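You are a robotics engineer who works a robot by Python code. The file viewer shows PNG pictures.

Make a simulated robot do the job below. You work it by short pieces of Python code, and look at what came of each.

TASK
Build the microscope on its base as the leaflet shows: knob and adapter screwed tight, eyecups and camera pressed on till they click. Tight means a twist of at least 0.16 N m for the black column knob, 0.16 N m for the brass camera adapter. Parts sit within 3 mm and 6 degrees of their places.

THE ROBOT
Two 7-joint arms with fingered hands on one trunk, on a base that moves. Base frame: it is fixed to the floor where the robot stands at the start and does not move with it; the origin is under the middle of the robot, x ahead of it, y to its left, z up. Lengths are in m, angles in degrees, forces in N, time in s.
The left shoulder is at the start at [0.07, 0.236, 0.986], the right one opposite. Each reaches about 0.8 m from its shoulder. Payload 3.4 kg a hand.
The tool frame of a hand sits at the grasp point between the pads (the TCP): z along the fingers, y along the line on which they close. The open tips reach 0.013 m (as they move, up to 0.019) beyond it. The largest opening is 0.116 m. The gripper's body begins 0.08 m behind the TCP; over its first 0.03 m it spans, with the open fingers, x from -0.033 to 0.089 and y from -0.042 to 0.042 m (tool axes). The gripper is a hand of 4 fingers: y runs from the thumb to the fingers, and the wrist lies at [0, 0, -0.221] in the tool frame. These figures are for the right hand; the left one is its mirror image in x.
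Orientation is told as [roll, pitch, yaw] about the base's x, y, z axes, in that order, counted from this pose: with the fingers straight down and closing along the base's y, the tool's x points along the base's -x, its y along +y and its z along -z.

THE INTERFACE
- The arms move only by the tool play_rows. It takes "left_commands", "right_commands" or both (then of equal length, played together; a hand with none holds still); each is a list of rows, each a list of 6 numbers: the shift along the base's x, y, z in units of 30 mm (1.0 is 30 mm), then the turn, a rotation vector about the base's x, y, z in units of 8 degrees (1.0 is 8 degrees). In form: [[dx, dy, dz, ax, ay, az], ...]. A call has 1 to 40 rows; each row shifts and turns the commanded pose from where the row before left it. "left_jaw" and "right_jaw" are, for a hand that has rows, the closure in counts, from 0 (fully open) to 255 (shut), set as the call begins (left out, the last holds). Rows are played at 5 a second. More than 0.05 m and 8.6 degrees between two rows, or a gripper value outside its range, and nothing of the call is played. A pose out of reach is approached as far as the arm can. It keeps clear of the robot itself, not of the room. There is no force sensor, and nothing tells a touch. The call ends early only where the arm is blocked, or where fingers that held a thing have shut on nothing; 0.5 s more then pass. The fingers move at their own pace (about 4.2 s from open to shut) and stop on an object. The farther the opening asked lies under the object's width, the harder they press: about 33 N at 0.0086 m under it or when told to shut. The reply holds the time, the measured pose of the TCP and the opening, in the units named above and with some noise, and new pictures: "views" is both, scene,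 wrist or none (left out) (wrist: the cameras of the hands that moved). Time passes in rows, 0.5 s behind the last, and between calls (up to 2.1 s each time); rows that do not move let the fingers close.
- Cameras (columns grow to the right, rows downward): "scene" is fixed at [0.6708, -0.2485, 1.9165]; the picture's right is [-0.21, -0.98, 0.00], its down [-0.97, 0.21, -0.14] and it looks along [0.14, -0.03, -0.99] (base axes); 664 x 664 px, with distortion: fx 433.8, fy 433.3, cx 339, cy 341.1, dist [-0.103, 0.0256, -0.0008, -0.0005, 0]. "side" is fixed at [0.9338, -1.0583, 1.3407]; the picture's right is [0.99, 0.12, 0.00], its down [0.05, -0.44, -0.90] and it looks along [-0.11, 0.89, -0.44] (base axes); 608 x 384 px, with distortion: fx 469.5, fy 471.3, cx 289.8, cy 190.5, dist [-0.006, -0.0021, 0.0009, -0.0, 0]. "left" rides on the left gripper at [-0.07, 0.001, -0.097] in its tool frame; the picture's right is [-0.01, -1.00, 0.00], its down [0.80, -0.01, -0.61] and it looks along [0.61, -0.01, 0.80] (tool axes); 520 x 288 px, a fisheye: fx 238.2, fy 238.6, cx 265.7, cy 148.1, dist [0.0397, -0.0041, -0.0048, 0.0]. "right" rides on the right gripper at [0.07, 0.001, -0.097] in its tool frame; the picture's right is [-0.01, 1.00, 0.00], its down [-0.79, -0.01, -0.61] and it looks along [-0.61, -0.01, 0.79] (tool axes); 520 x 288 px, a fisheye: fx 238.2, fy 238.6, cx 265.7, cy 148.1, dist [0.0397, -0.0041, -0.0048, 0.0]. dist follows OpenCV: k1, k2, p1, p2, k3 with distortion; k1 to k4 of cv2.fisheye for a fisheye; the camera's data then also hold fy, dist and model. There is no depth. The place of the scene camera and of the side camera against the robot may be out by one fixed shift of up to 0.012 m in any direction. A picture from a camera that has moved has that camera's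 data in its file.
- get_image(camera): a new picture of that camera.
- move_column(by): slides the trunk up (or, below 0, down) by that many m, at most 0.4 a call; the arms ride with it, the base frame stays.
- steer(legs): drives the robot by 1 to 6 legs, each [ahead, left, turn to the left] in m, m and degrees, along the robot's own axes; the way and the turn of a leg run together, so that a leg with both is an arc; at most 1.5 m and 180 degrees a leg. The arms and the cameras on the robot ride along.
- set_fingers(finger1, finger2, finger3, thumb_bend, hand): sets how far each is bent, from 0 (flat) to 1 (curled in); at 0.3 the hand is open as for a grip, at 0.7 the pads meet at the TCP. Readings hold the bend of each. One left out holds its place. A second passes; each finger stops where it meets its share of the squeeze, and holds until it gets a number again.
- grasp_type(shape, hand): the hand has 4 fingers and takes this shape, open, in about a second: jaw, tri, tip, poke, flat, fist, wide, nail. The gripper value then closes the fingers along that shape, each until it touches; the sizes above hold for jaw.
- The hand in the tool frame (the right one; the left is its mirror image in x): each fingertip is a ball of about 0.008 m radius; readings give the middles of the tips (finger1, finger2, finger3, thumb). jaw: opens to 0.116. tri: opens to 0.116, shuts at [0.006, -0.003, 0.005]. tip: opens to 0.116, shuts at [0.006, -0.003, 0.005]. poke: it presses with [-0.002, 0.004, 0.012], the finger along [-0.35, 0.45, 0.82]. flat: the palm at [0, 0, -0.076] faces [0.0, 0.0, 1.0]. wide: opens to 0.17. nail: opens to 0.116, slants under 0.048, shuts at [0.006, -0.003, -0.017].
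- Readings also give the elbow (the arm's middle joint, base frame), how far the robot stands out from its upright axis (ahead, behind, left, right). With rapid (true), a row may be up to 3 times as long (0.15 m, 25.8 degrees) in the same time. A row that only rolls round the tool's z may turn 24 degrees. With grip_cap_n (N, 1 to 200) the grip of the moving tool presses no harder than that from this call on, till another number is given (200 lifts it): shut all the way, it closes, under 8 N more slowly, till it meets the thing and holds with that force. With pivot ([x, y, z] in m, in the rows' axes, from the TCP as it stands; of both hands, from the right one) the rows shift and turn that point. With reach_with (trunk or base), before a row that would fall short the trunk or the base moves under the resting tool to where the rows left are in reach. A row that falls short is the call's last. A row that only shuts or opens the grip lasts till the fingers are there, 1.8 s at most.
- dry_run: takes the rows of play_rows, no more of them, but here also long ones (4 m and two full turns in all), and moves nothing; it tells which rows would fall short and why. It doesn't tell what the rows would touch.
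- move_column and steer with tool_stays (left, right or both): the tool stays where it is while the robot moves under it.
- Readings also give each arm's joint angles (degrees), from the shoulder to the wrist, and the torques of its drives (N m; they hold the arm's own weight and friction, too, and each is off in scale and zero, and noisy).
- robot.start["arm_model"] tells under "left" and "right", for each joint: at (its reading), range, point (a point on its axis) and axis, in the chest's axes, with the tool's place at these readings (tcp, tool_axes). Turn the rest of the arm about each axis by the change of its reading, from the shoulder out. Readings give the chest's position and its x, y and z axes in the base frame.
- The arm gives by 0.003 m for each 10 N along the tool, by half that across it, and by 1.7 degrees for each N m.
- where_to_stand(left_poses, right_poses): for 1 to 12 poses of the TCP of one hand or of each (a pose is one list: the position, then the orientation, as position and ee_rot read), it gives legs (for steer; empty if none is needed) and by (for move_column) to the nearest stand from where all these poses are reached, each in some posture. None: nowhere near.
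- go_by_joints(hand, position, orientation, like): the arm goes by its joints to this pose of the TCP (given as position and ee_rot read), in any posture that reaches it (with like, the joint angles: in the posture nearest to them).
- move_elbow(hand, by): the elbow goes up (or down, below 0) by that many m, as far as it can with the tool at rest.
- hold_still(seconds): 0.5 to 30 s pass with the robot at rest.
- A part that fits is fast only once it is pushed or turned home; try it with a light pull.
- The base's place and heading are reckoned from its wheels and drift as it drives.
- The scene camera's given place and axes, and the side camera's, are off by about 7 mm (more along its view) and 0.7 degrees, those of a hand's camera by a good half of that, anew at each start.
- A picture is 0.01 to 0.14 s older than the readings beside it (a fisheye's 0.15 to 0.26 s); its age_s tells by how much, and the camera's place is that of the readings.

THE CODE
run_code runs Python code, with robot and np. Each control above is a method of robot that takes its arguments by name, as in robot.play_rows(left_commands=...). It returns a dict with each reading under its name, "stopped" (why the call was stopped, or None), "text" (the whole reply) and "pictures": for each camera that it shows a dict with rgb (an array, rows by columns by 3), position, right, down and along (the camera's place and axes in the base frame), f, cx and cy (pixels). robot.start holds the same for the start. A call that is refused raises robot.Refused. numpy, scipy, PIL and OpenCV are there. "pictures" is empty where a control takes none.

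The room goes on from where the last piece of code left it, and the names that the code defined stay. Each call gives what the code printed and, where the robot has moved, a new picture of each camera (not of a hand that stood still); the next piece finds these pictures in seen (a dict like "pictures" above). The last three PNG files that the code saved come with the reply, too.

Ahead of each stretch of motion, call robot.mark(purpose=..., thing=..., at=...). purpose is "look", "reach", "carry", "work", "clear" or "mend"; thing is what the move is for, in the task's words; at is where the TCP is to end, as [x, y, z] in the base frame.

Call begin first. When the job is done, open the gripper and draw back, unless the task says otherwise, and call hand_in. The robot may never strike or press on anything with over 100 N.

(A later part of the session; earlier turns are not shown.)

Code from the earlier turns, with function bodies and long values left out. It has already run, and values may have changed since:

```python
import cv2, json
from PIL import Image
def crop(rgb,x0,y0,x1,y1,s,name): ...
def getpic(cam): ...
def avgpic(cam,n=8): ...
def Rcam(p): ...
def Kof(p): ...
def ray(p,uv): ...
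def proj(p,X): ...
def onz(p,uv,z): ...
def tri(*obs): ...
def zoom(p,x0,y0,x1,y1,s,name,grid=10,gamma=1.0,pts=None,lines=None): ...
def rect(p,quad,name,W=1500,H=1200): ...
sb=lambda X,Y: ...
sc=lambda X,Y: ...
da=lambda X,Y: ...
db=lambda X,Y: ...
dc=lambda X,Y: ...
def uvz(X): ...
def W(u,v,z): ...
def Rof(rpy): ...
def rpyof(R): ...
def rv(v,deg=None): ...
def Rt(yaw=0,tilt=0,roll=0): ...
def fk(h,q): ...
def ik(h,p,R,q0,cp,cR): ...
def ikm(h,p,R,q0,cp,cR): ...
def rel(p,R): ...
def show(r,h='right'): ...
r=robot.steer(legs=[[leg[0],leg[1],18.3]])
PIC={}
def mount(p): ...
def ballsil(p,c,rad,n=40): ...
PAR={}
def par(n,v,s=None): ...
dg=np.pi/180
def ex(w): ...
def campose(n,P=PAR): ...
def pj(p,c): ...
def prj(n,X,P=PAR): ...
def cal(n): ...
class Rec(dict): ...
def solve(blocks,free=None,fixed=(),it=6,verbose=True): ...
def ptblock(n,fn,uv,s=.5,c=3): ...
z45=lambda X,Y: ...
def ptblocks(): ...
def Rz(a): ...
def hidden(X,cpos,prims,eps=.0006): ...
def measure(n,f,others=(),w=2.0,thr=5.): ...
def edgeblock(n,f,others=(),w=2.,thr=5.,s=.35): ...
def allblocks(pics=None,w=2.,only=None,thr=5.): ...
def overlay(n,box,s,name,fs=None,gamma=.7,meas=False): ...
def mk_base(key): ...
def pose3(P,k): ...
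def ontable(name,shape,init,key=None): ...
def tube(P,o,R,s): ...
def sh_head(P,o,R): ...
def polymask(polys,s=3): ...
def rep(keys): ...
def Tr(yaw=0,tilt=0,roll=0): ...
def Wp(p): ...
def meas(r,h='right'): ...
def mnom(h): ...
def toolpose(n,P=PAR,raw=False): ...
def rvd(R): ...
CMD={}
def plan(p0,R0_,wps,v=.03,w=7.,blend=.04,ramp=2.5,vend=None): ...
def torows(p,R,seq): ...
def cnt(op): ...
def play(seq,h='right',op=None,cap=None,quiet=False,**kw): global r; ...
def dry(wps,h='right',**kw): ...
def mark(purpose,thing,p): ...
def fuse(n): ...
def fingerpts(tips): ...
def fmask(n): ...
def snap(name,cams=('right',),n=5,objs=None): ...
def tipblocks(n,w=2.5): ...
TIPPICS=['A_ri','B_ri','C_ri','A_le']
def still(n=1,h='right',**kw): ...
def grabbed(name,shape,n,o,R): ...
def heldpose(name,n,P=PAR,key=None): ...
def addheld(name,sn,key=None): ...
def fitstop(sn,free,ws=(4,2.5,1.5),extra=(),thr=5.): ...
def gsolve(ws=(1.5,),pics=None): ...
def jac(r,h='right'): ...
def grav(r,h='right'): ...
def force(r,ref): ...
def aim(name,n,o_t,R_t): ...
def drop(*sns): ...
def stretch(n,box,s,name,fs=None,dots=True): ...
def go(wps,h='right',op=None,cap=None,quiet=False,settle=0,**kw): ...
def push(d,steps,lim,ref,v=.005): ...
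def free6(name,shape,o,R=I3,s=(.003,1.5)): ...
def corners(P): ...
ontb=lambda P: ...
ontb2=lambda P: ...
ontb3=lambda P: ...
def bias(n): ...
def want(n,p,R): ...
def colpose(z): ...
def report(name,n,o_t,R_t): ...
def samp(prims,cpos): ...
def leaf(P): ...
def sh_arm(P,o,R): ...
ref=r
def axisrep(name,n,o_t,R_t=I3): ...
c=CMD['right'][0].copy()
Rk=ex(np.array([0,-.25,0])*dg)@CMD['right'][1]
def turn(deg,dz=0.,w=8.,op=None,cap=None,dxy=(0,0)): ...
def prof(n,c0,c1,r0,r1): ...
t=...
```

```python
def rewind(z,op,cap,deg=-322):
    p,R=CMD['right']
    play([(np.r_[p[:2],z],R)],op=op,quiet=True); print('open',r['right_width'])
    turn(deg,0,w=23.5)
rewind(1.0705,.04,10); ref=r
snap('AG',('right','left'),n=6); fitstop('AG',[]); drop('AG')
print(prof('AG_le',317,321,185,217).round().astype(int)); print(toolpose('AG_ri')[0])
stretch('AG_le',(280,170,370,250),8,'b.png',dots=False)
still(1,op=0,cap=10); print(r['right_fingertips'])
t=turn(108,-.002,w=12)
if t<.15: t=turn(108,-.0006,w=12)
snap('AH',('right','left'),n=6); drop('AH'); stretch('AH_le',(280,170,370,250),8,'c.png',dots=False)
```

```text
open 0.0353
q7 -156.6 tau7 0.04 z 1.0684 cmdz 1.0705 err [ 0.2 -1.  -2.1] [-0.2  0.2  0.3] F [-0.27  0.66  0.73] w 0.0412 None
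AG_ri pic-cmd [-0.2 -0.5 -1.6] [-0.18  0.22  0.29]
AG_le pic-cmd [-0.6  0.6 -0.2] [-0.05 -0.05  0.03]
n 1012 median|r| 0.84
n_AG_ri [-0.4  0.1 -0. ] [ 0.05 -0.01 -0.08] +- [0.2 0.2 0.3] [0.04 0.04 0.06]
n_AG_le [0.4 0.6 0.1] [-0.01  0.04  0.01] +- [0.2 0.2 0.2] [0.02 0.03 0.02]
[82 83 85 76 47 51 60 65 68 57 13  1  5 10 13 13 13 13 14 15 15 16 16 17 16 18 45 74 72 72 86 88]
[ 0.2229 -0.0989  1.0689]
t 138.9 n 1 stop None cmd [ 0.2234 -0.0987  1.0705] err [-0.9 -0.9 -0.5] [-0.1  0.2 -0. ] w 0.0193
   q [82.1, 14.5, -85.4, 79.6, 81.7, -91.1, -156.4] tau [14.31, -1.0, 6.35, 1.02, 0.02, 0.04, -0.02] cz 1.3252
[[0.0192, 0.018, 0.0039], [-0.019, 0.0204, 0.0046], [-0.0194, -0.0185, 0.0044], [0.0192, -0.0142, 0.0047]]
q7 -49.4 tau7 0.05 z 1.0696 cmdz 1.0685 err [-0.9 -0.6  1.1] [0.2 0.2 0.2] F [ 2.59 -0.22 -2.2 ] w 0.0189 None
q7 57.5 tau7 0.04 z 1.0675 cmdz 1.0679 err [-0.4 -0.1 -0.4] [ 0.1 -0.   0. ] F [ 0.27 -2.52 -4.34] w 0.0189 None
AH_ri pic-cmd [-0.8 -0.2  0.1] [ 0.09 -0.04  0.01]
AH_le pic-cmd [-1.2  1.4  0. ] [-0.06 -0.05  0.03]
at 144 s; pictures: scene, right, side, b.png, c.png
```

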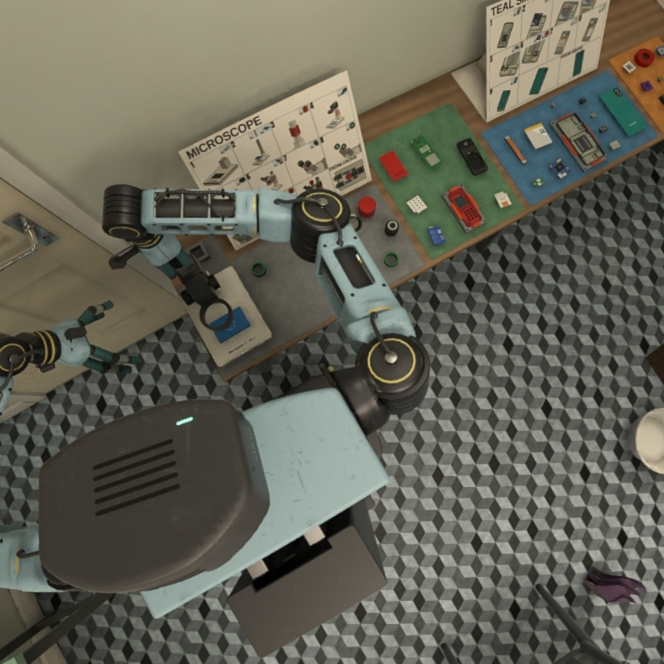

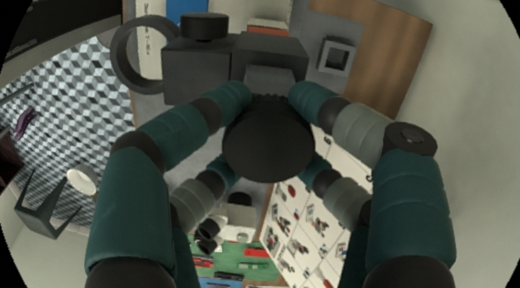

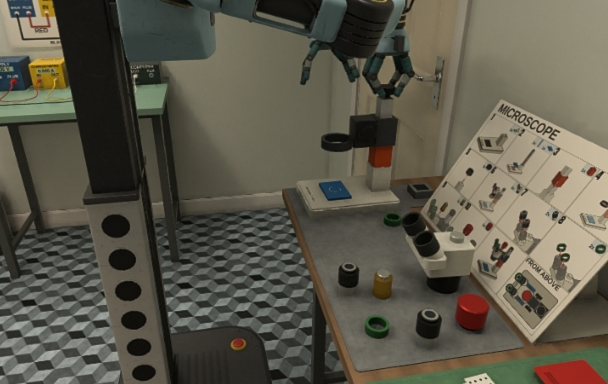

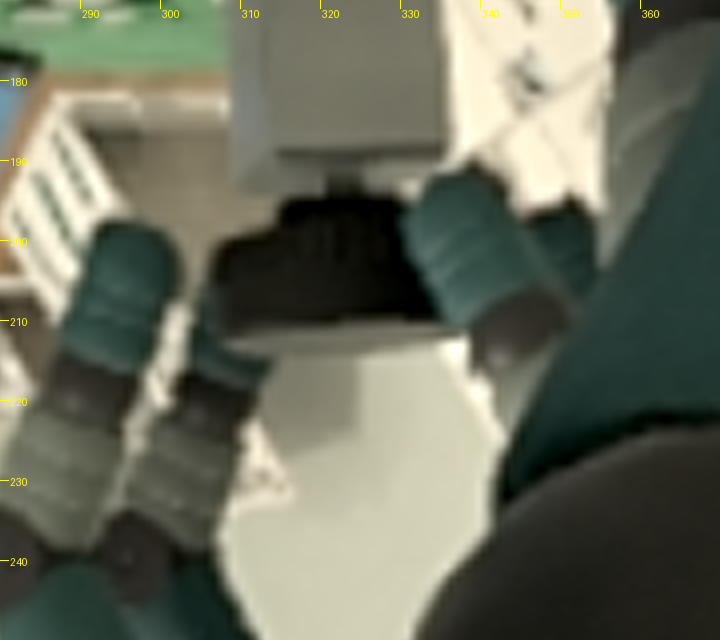

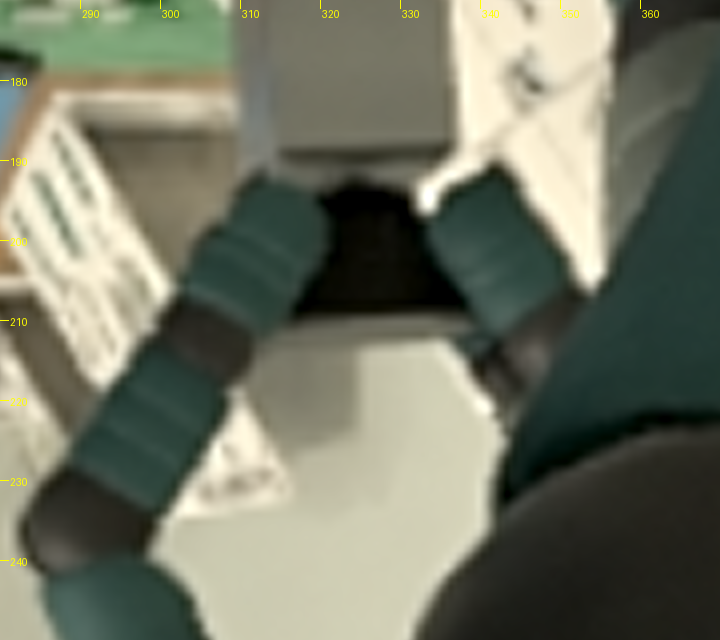

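```python
def kz(tag):
    snap(tag,('left',),n=6); drop(tag); print(prof(tag+'_le',326,329,186,214).round().astype(int))
t=turn(53,-.0002,w=12)
if t<.13: t=turn(53,-.0002,w=12)
if t<.13:
    rewind(1.0692,.04,8); ref=r; kz('AI')
    still(1,op=0,cap=8,quiet=True); print(r['right_fingertips'])
    for k in range(5):
        t=turn(64.4,-.0012 if k==0 else -.00025,w=13)
        if t>.13: break
kz('AJ'); stretch('AJ_le',(280,170,370,250),8,'c.png',dots=False)
if 'AI_le' in PIC: stretch('AI_le',(280,170,370,250),8,'b.png',dots=False)
```

```text
q7 109.3 tau7 0.02 z 1.0674 cmdz 1.0677 err [-0.5 -0.4 -0.3] [-0.4 -0.1  0.1] F [ 0.45 -2.12 -2.04] w 0.0189 None
q7 160.7 tau7 0.02 z 1.0686 cmdz 1.0675 err [-0.6 -0.6  1.1] [-0.1  0.1  0.2] F [-1.3  -0.21 -2.16] w 0.0193 None
open 0.0355
q7 -157.0 tau7 -0.02 z 1.0692 cmdz 1.0692 err [-1.2 -0.3  0. ] [-0.   0.2  0.6] F [ 0.33 -0.48 -0.9 ] w 0.0411 None
AI_le pic-cmd [-0.6  0.4 -0.7] [-0.06 -0.04  0.03]
[ 81  82  65  41  47  70  71  37   6   1   5   9   9   9   8   9   8   9   9   9   9  10  10  26  74  77  76 113]
[[0.0193, 0.0179, 0.0039], [-0.0188, 0.0202, 0.0044], [-0.0195, -0.0188, 0.0044], [0.0184, -0.0175, 0.0042]]
q7 -92.6 tau7 0.02 z 1.0673 cmdz 1.068 err [ 0.3 -0.1 -0.7] [-0.1  0.6  0.1] F [ 0.57  0.06 -0.64] w 0.0225 None
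q7 -28.8 tau7 0.0 z 1.0669 cmdz 1.0677 err [ 0.5 -0.2 -0.8] [0.2 0.3 0.2] F [ 0.99 -1.57 -1.28] w 0.0232 None
q7 34.9 tau7 0.01 z 1.0669 cmdz 1.0675 err [-2.   0.2 -0.6] [0.2 0.1 0.2] F [ 0.3  -1.86 -1.32] w 0.0234 None
q7 98.3 tau7 0.02 z 1.0669 cmdz 1.0672 err [-2.1  0.1 -0.3] [-0.1  0.2  0.2] F [-0.19 -1.52 -1.87] w 0.0223 None
q7 160.9 tau7 0.01 z 1.0659 cmdz 1.067 err [-1.2 -0.1 -1.1] [-0.1  0.1 -0. ] F [-0.2   0.44 -1.37] w 0.0232 None
AJ_le pic-cmd [-0.6  0.4 -0.5] [-0.06 -0.05  0.03]
[76 77 62 33 17 21  9  3  2  3  6  6  5  5  6  5  4  4  4  9 11 13 23 41 56 58 57 57]
at 161 s; pictures: scene, right, side, c.png, b.png
```

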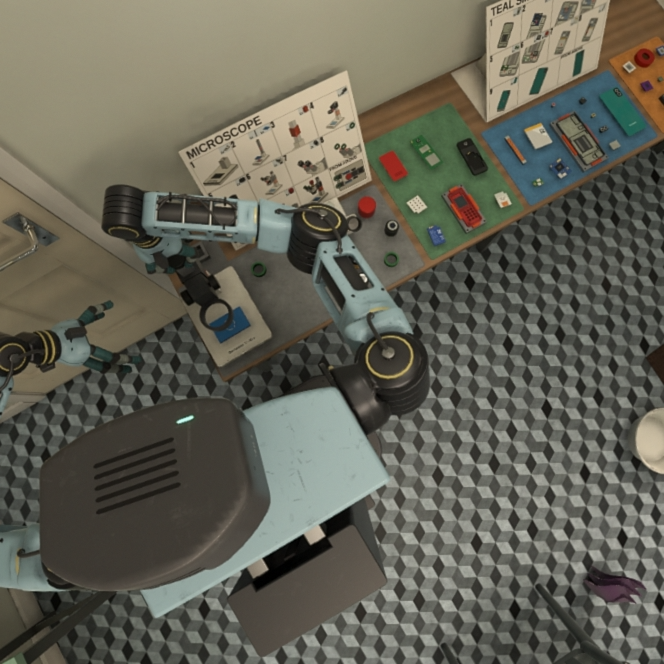

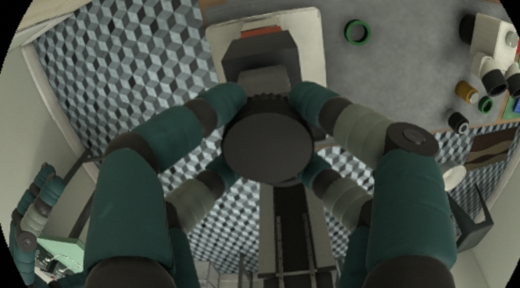

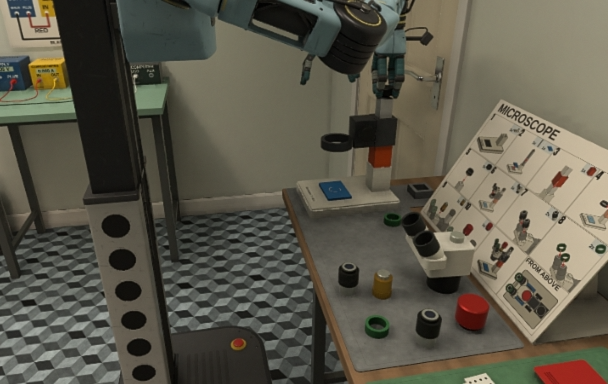

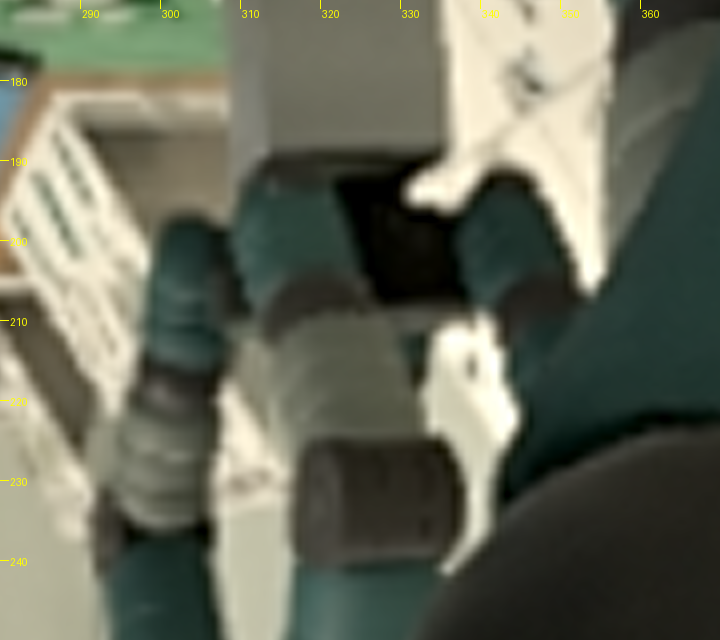

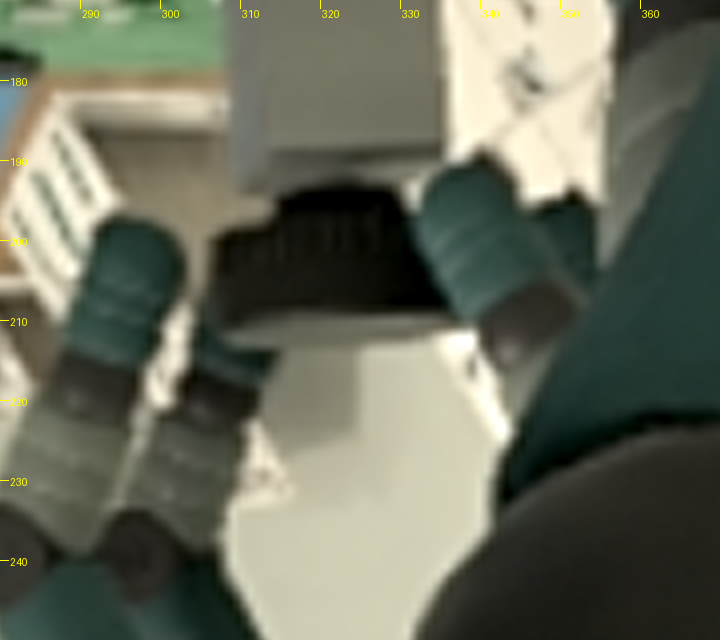

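```python
rewind(1.0676,.04,10); ref=r
still(1,op=0,cap=10,quiet=True); print(r['right_fingertips'],r['right_joint torques'][6])
for k,a in enumerate([60,45,30,30,30,30,30,30,30]):
    t=turn(a,-.001 if k==0 else -.002*a/360,w=10)
    if t>.12: break
kz('AK'); snap('AK',('right',),n=3); drop('AK'); stretch('AK_le',(280,170,370,250),8,'c.png',dots=False); print(r['right_fingertips'])
```

```text
open 0.0422
q7 -156.7 tau7 -0.01 z 1.0686 cmdz 1.0676 err [-0.6 -0.4  1. ] [-0.   0.2  0.4] F [-0.22 -0.33  0.51] w 0.0418 None
[[0.0194, 0.0183, 0.0042], [-0.0189, 0.02, 0.0039], [-0.0194, -0.0187, 0.0039], [0.019, -0.0162, 0.0027]] -0.02
q7 -96.8 tau7 0.02 z 1.0663 cmdz 1.0666 err [-1.7 -0.3 -0.3] [-0.1  0.2  0.2] F [ 0.58  1.8  -1.92] w 0.0225 None
q7 -52.3 tau7 0.0 z 1.0656 cmdz 1.0664 err [-1.4 -1.9 -0.8] [-0.   0.2  0.4] F [ 1.26 -1.2  -1.73] w 0.0231 None
q7 -22.3 tau7 0.08 z 1.0652 cmdz 1.0662 err [-0.6 -0.9 -1. ] [0.1 0.2 0.2] F [ 1.38  0.5  -1.56] w 0.0226 None
q7 7.2 tau7 0.02 z 1.0652 cmdz 1.066 err [-0.5 -0.9 -0.8] [-0.1  0.2  0.1] F [ 0.74 -0.81 -2.42] w 0.0215 None
q7 36.5 tau7 0.0 z 1.0648 cmdz 1.0659 err [-0.3 -0.9 -1.1] [-0.1  0.2  0.4] F [ 0.57 -1.38 -1.95] w 0.0224 None
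q7 66.2 tau7 0.04 z 1.0647 cmdz 1.0657 err [-0.2 -1.  -1. ] [-0.1  0.3  0.2] F [ 0.62 -1.29 -2.21] w 0.0224 None
q7 95.2 tau7 0.03 z 1.0649 cmdz 1.0655 err [-2.  -0.3 -0.6] [-0.   0.2  0.3] F [ 0.12 -0.79 -4.55] w 0.0228 None
q7 124.8 tau7 0.05 z 1.0649 cmdz 1.0654 err [-2.  -0.4 -0.5] [0.1 0.3 0.1] F [ 0.58 -0.73 -1.81] w 0.0228 None
q7 153.9 tau7 0.06 z 1.0646 cmdz 1.0652 err [-2.1 -0.2 -0.6] [-0.   0.2  0.4] F [ 0.45  0.74 -4.11] w 0.0224 None
AK_le pic-cmd [-1.   0.9  0. ] [-0.05 -0.05  0.03]
[74 75 60 31 13  4  1  1  4  8  7  6  6  6  6  5  5  5  5  4  5 14 30 36 36 38 35 28]
AK_ri pic-cmd [-1.3 -0.2 -0.3] [0.01 0.15 0.33]
[[0.0191, 0.0179, 0.0042], [-0.019, 0.0187, 0.0044], [-0.0185, -0.0184, 0.0036], [0.0192, -0.0157, 0.0032]]
at 178 s; pictures: scene, right, side, c.png
```

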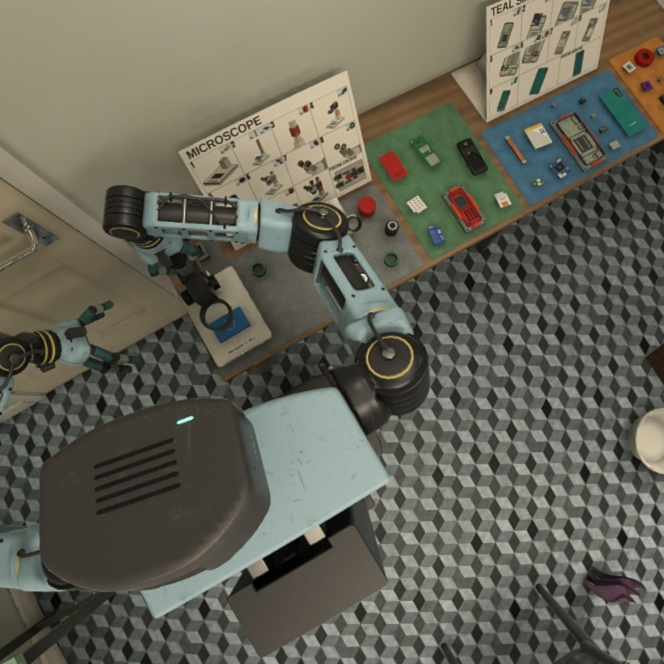

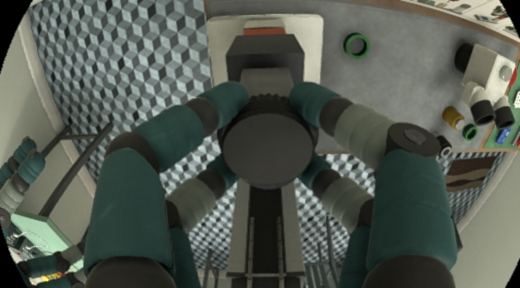

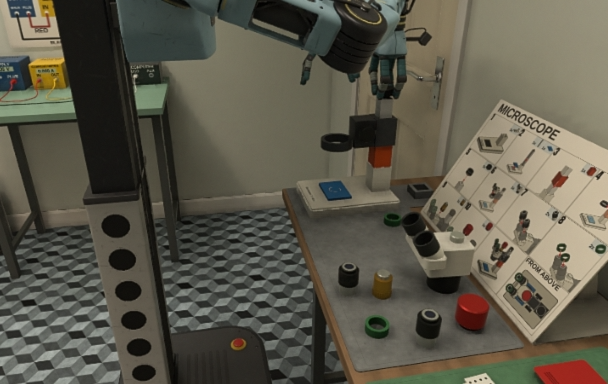

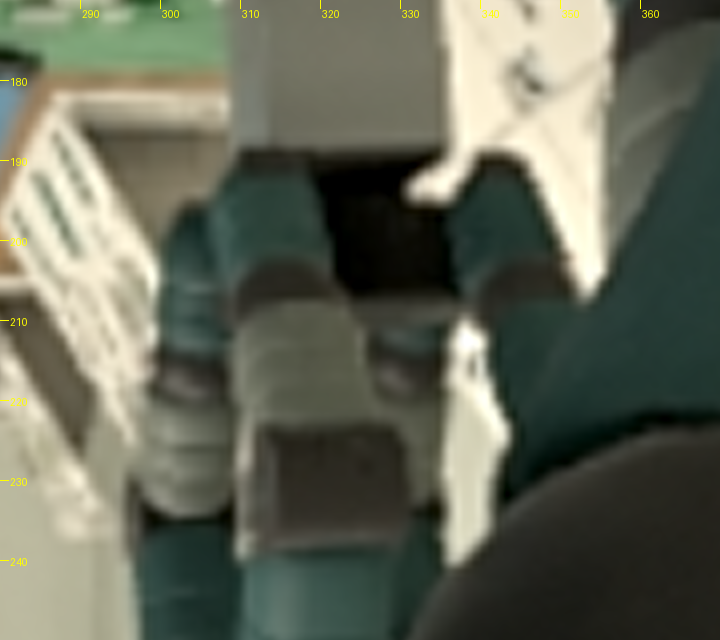

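```python
def knurl(ns,box=(235,80,305,112),s=12,name='a.png'):
    ims=[]
    for n in ns:
        x0,y0,x1,y1=box; a=PIC[n]['rgbf'][y0:y1,x0:x1]; a=255*np.clip(a/np.percentile(a,97),0,1)**.7
        ims.append(cv2.resize(a.astype(np.float32),None,fx=s,fy=s,interpolation=cv2.INTER_CUBIC))
    Image.fromarray(np.clip(np.vstack(ims),0,255).astype(np.uint8)).save(name)
t=turn(15,0,w=8); snap('AL',('right',),n=4); drop('AL'); print(r['right_fingertips'])
knurl(['AK_ri','AL_ri'])
```

```text
q7 168.2 tau7 0.06 z 1.0646 cmdz 1.0652 err [-2.  -0.5 -0.6] [-0.2  0.2  0.1] F [ 0.49  0.18 -4.41] w 0.0224 None
AL_ri pic-cmd [-0.7 -0.5 -0.5] [-0.24  0.27  0.15]
[[0.0191, 0.0179, 0.0042], [-0.019, 0.0187, 0.0044], [-0.0185, -0.0184, 0.0036], [0.0192, -0.0157, 0.0032]]
at 179 s; pictures: scene, right, side, a.png
```

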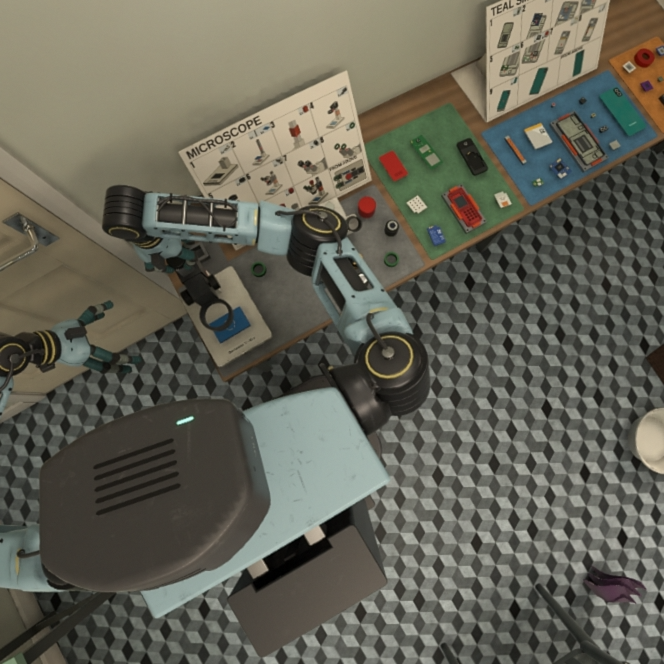

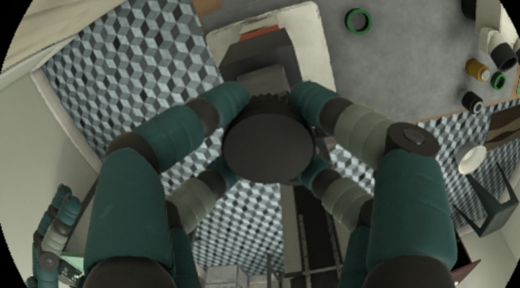

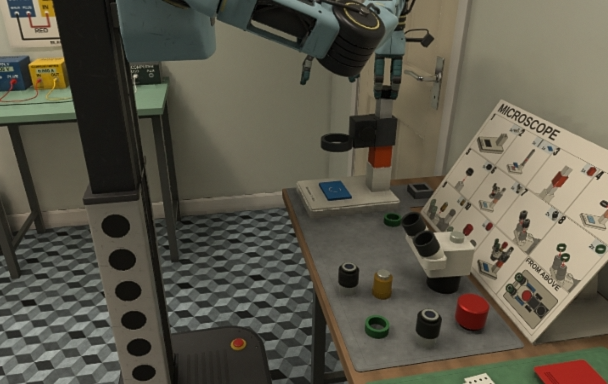

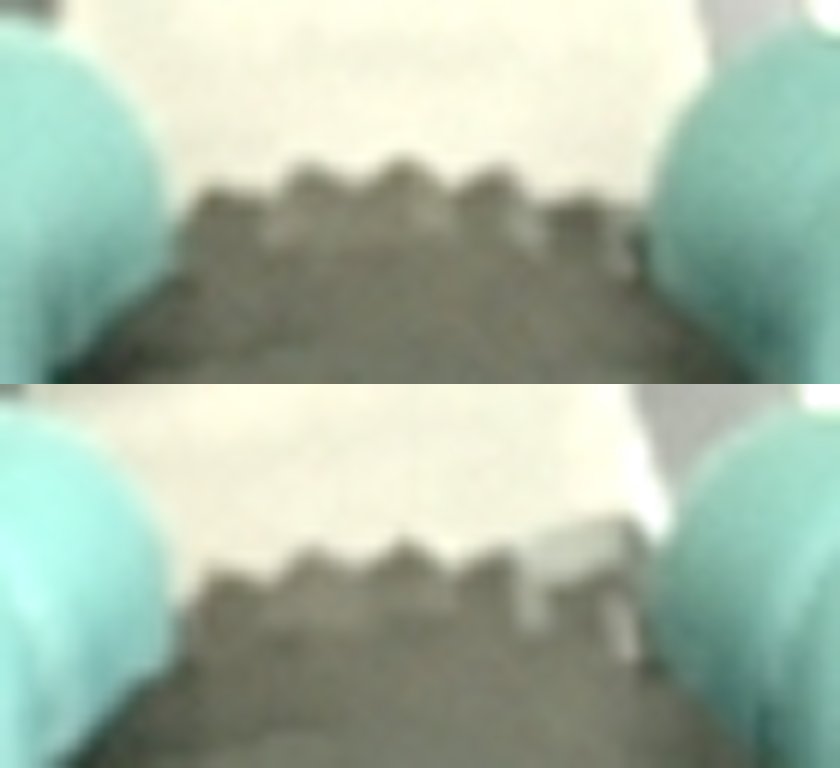

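```python
rewind(1.0668,.04,10,deg=-326); ref=r; kz('AM'); stretch('AM_le',(280,170,370,250),8,'b.png',dots=False)
still(1,op=0,cap=12,quiet=True); print(r['right_fingertips'],r['right_joint torques'][6])
ks=[]
for k in range(13):
    t=turn(24,-.0008 if k==0 else -.0001,w=8)
    snap('AN%d'%k,('right',),n=2); drop('AN%d'%k); ks.append('AN%d_ri'%k)
    if t>.12: break
kz('AN'); knurl(ks[-4:],s=9); print(r['right_fingertips'])
```

```text
open 0.0337
q7 -152.8 tau7 -0.01 z 1.066 cmdz 1.0668 err [-0.  -1.7 -0.8] [-0.1  0.3  0.3] F [ 0.24  0.29 -0.69] w 0.0422 None
AM_le pic-cmd [-0.5  0.6 -0.3] [-0.05 -0.04  0.03]
[ 76  78  67  44  23  25   9   1   4   9   9  10  10  10   9   9   9   9   9   8  12  29  55  70  69  87 127 149]
[[0.0193, 0.0181, 0.0033], [-0.0191, 0.0196, 0.0038], [-0.0189, -0.0191, 0.0046], [0.0188, -0.0174, 0.0033]] 0.03
q7 -128.6 tau7 0.09 z 1.0651 cmdz 1.066 err [-1.8 -0.9 -0.9] [-0.2  0.2  0.2] F [-0.88  1.91 -1.46] w 0.024 None
AN0_ri pic-cmd [-1.1 -0.4 -1. ] [-0.2   0.2   0.11]
q7 -105.2 tau7 0.08 z 1.065 cmdz 1.0659 err [-1.8 -0.8 -0.9] [-0.1  0.5  0.5] F [-0.01  0.35  1.51] w 0.0241 None
AN1_ri pic-cmd [-1.5 -0.4 -0.9] [-0.08  0.46  0.55]
q7 -80.9 tau7 0.07 z 1.065 cmdz 1.0658 err [-1.3 -0.9 -0.8] [0.1 0.2 0.1] F [-0.04  0.31  1.82] w 0.024 None
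AN2_ri pic-cmd [-0.4 -0.7 -1.2] [0.06 0.21 0.16]
q7 -57.5 tau7 0.02 z 1.0649 cmdz 1.0657 err [-1.6 -1.1 -0.8] [-0.1  0.2  0.3] F [2.24 0.73 1.82] w 0.0236 None
AN3_ri pic-cmd [-0.6 -1.3 -0.4] [-0.01  0.21  0.35]
q7 -33.8 tau7 0.01 z 1.0649 cmdz 1.0656 err [-1.8 -0.9 -0.7] [-0.   0.4  0.3] F [ 1.12 -1.08  1.93] w 0.0238 None
AN4_ri pic-cmd [-1.  -0.6 -0.8] [0.   0.45 0.37]
q7 -9.6 tau7 0.17 z 1.0649 cmdz 1.0655 err [-2.2 -0.7 -0.6] [0.  0.3 0.3] F [ 1.72 -0.92  2.17] w 0.0237 None
AN5_ri pic-cmd [-1.7 -0.9 -0.5] [0.01 0.31 0.35]
AN_le pic-cmd [-1.1  0.6 -0.5] [-0.06 -0.05  0.04]
[74 76 66 42 15  2  1  1  2  4  4  4  7  9 10 11 15 16 24 26 26 36 54 53 52 53 54 54]
[[0.0193, 0.0163, 0.0029], [-0.0182, 0.0196, 0.0041], [-0.0189, -0.0191, 0.0046], [0.0187, -0.0168, 0.0038]]
at 191 s; pictures: scene, right, side, b.png, a.png
```

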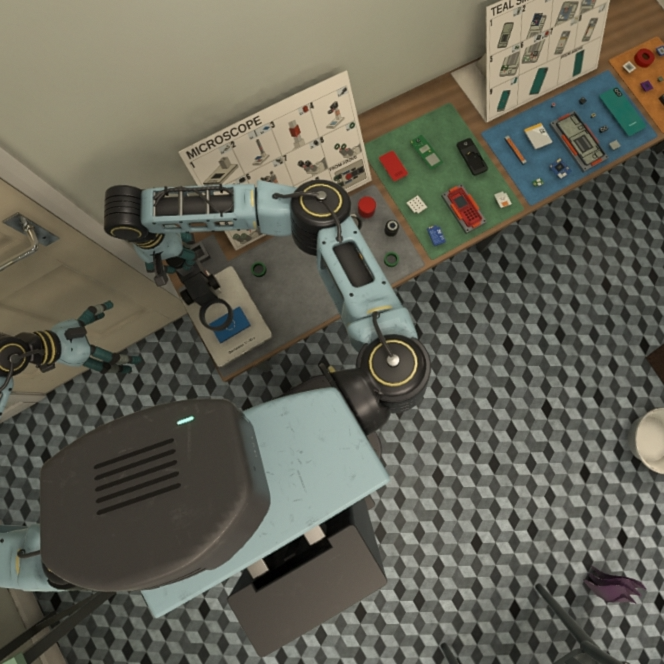

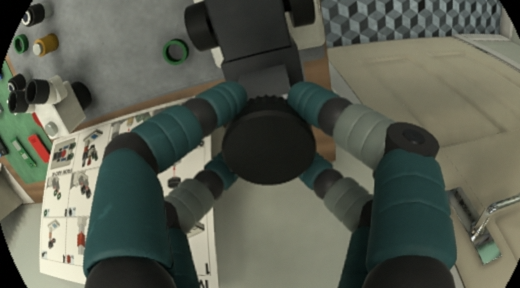

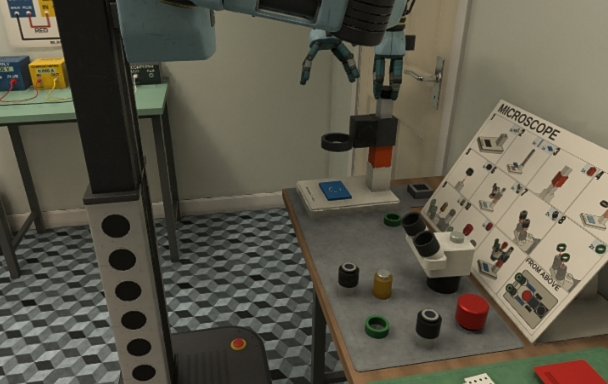

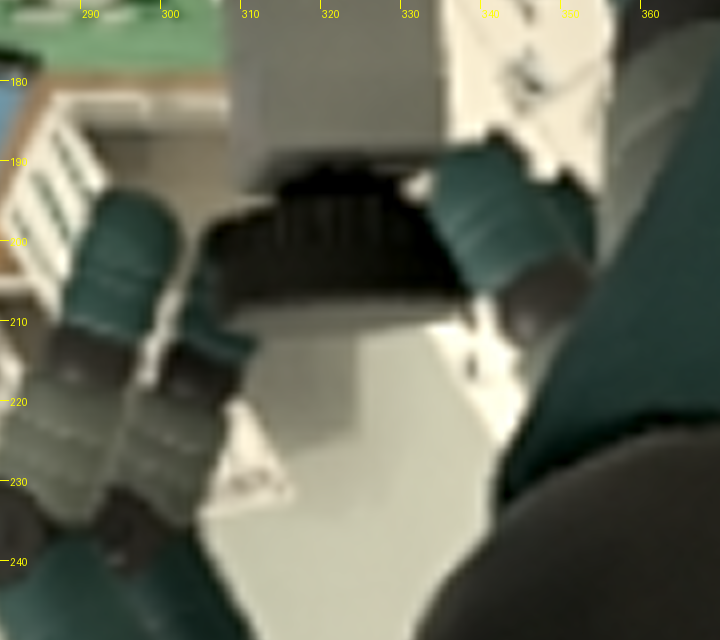

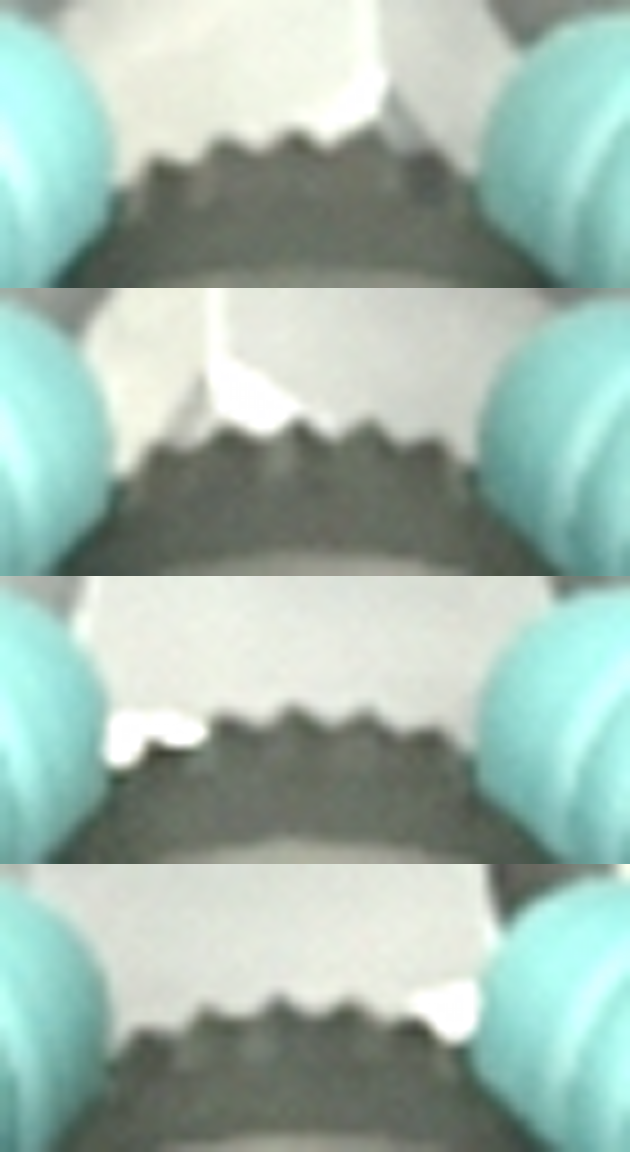

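```python
for k in range(6):
    t=turn(4,0,cap=16)
    snap('AO%d'%k,('right',),n=2); drop('AO%d'%k); ks.append('AO%d_ri'%k)
    if t>.295: break
knurl(ks[-4:],s=9); print(r['right_fingertips'])
```

```text
q7 -5.8 tau7 0.2 z 1.0632 cmdz 1.0655 err [-1.7  0.9 -2.3] [-0.1  0.3  0.4] F [ 2.75 -0.56  2.05] w 0.0227 None
AO0_ri pic-cmd [-1.2  0.4 -2. ] [-0.1   0.29  0.47]
q7 -1.9 tau7 0.23 z 1.0632 cmdz 1.0655 err [-1.7  0.9 -2.3] [0.  0.1 0.6] F [ 1.81 -1.6   2.17] w 0.0227 None
AO1_ri pic-cmd [-0.9  0.4 -2. ] [0.07 0.01 0.61]
q7 2.1 tau7 0.31 z 1.0631 cmdz 1.0655 err [-1.7  1.  -2.4] [-0.2 -0.2  0.7] F [ 0.93 -1.96  2.86] w 0.0227 None
AO2_ri pic-cmd [-1.5  0.6 -2.4] [-0.11 -0.22  0.75]
[[0.0187, 0.0134, 0.003], [-0.0182, 0.0196, 0.0041], [-0.0189, -0.0191, 0.0046], [0.0187, -0.0132, 0.002]]
at 193 s; pictures: scene, right, side, a.png
```

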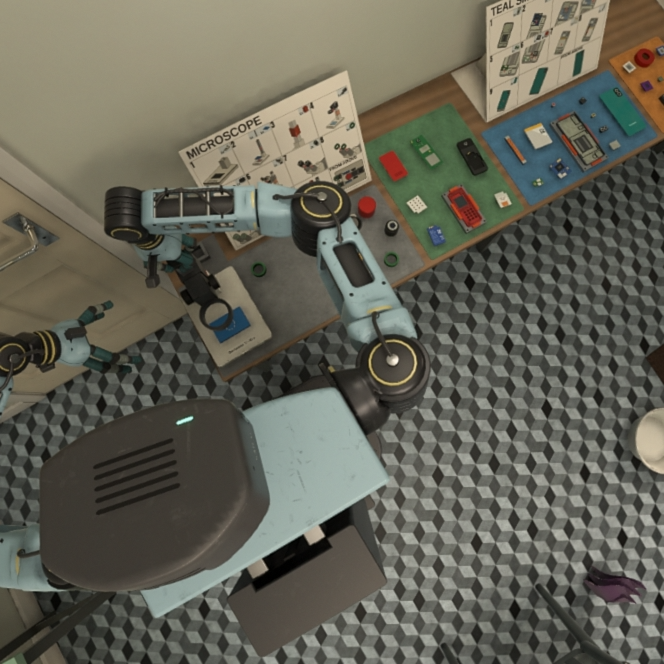

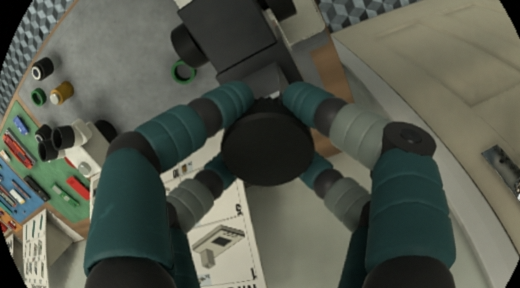

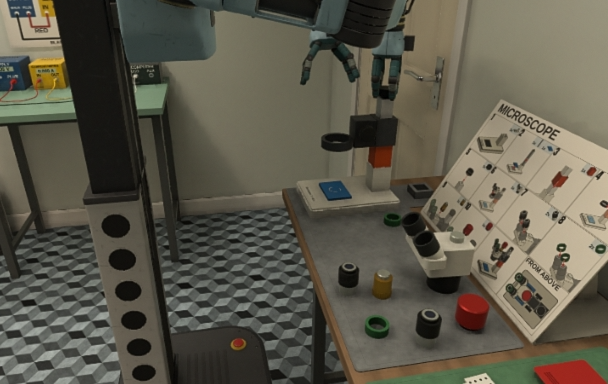

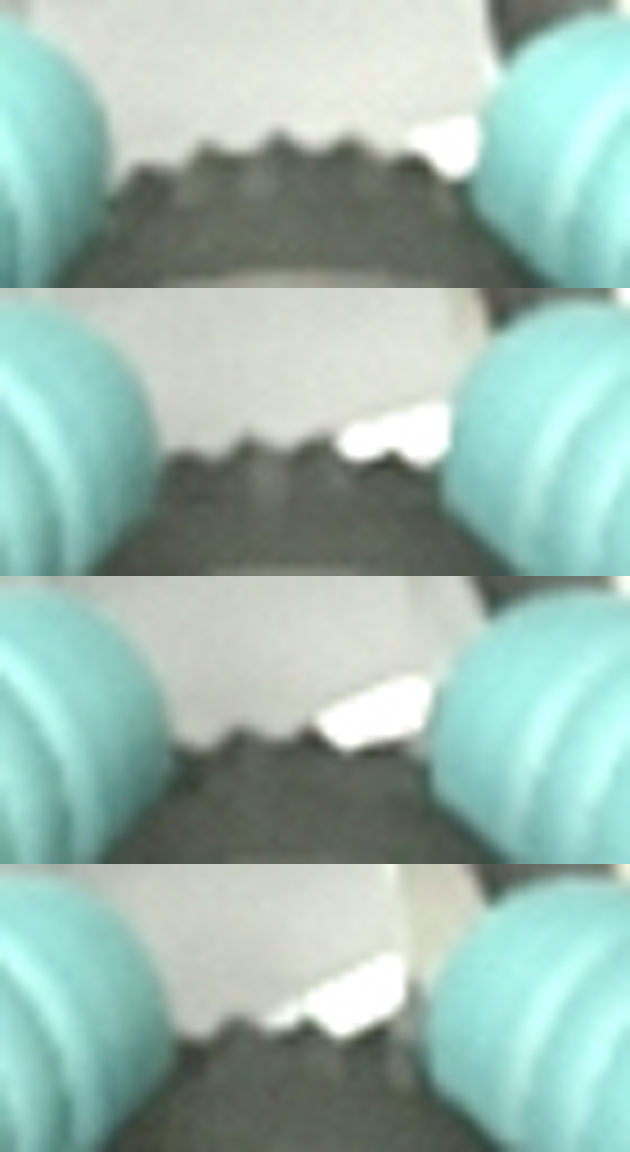

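```python
c=CMD['right'][0].copy()
mark('clear','knob',c+[0,0,.05])
still(1,op=.05,quiet=True); print(r['right_width'])
free6('knob','knob',colpose(1.052)[0])
o,R=pose3(PAR,'head'); yh=np.degrees(PAR['head'][2]); pg=o+R@[.010,0,.078]
mark('reach','head',pg)
go([(c+[0,0,.055],None,.02),([.20,-.30,1.08],Tr(yh)),(pg+[-.02,0,.14],None),(pg+[-.012,0,.085],None)],op=.078,blend=.04,settle=2)
snap('AP',('right','left','side','scene')); TIPPICS.append('AP_ri'); fitstop('AP',['w_knob','w_arm'],ws=(3,1.5))
stretch('AP_ri',(130,0,400,200),4.5,'a.png'); stretch('AP_le',(190,20,370,230),4.5,'b.png'); stretch('AP_si',(390,195,490,300),9,'c.png')
```

```text
0.0505
t 199.7 n 21 stop None cmd [ 0.2058 -0.4622  0.9658] err [ 0.5 -0.  -1.5] [0.  0.1 0.3] w 0.0771
   q [61.1, 63.1, -76.0, 86.3, 78.0, -77.3, -61.9] tau [11.27, 3.58, 6.06, 0.94, -0.06, -0.11, 0.06] cz 1.3238
AP_ri pic-cmd [ 0.  -0.6 -1.4] [0.04 0.07 0.4 ]
AP_le pic-cmd [0.1 0.7 0.5] [-0.07 -0.05  0.09]
n 3196 median|r| 0.56
w_knob [ 223.4  -99.  1052.4] [ 0.74 -1.15  0.01] +- [0.2 0.3 0.2] [0.57 0.64 1.5 ]
w_arm [223.4 -99.1 942.3] [ 0.14 -0.19 -0.6 ] +- [0.1 0.3 0.2] [0.2  0.12 0.15]
n_AP_ri [-0.2 -0.1 -1.2] [-0.17  0.01 -0.15] +- [0.2 0.1 0.1] [0.03 0.04 0.02]
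n_AP_le [-0.5 -0.7 -0.6] [ 0.04  0.02 -0.05] +- [0.2 0.2 0.2] [0.02 0.03 0.02]
at 200 s; pictures: scene, right, side, a.png, b.png, c.png
```

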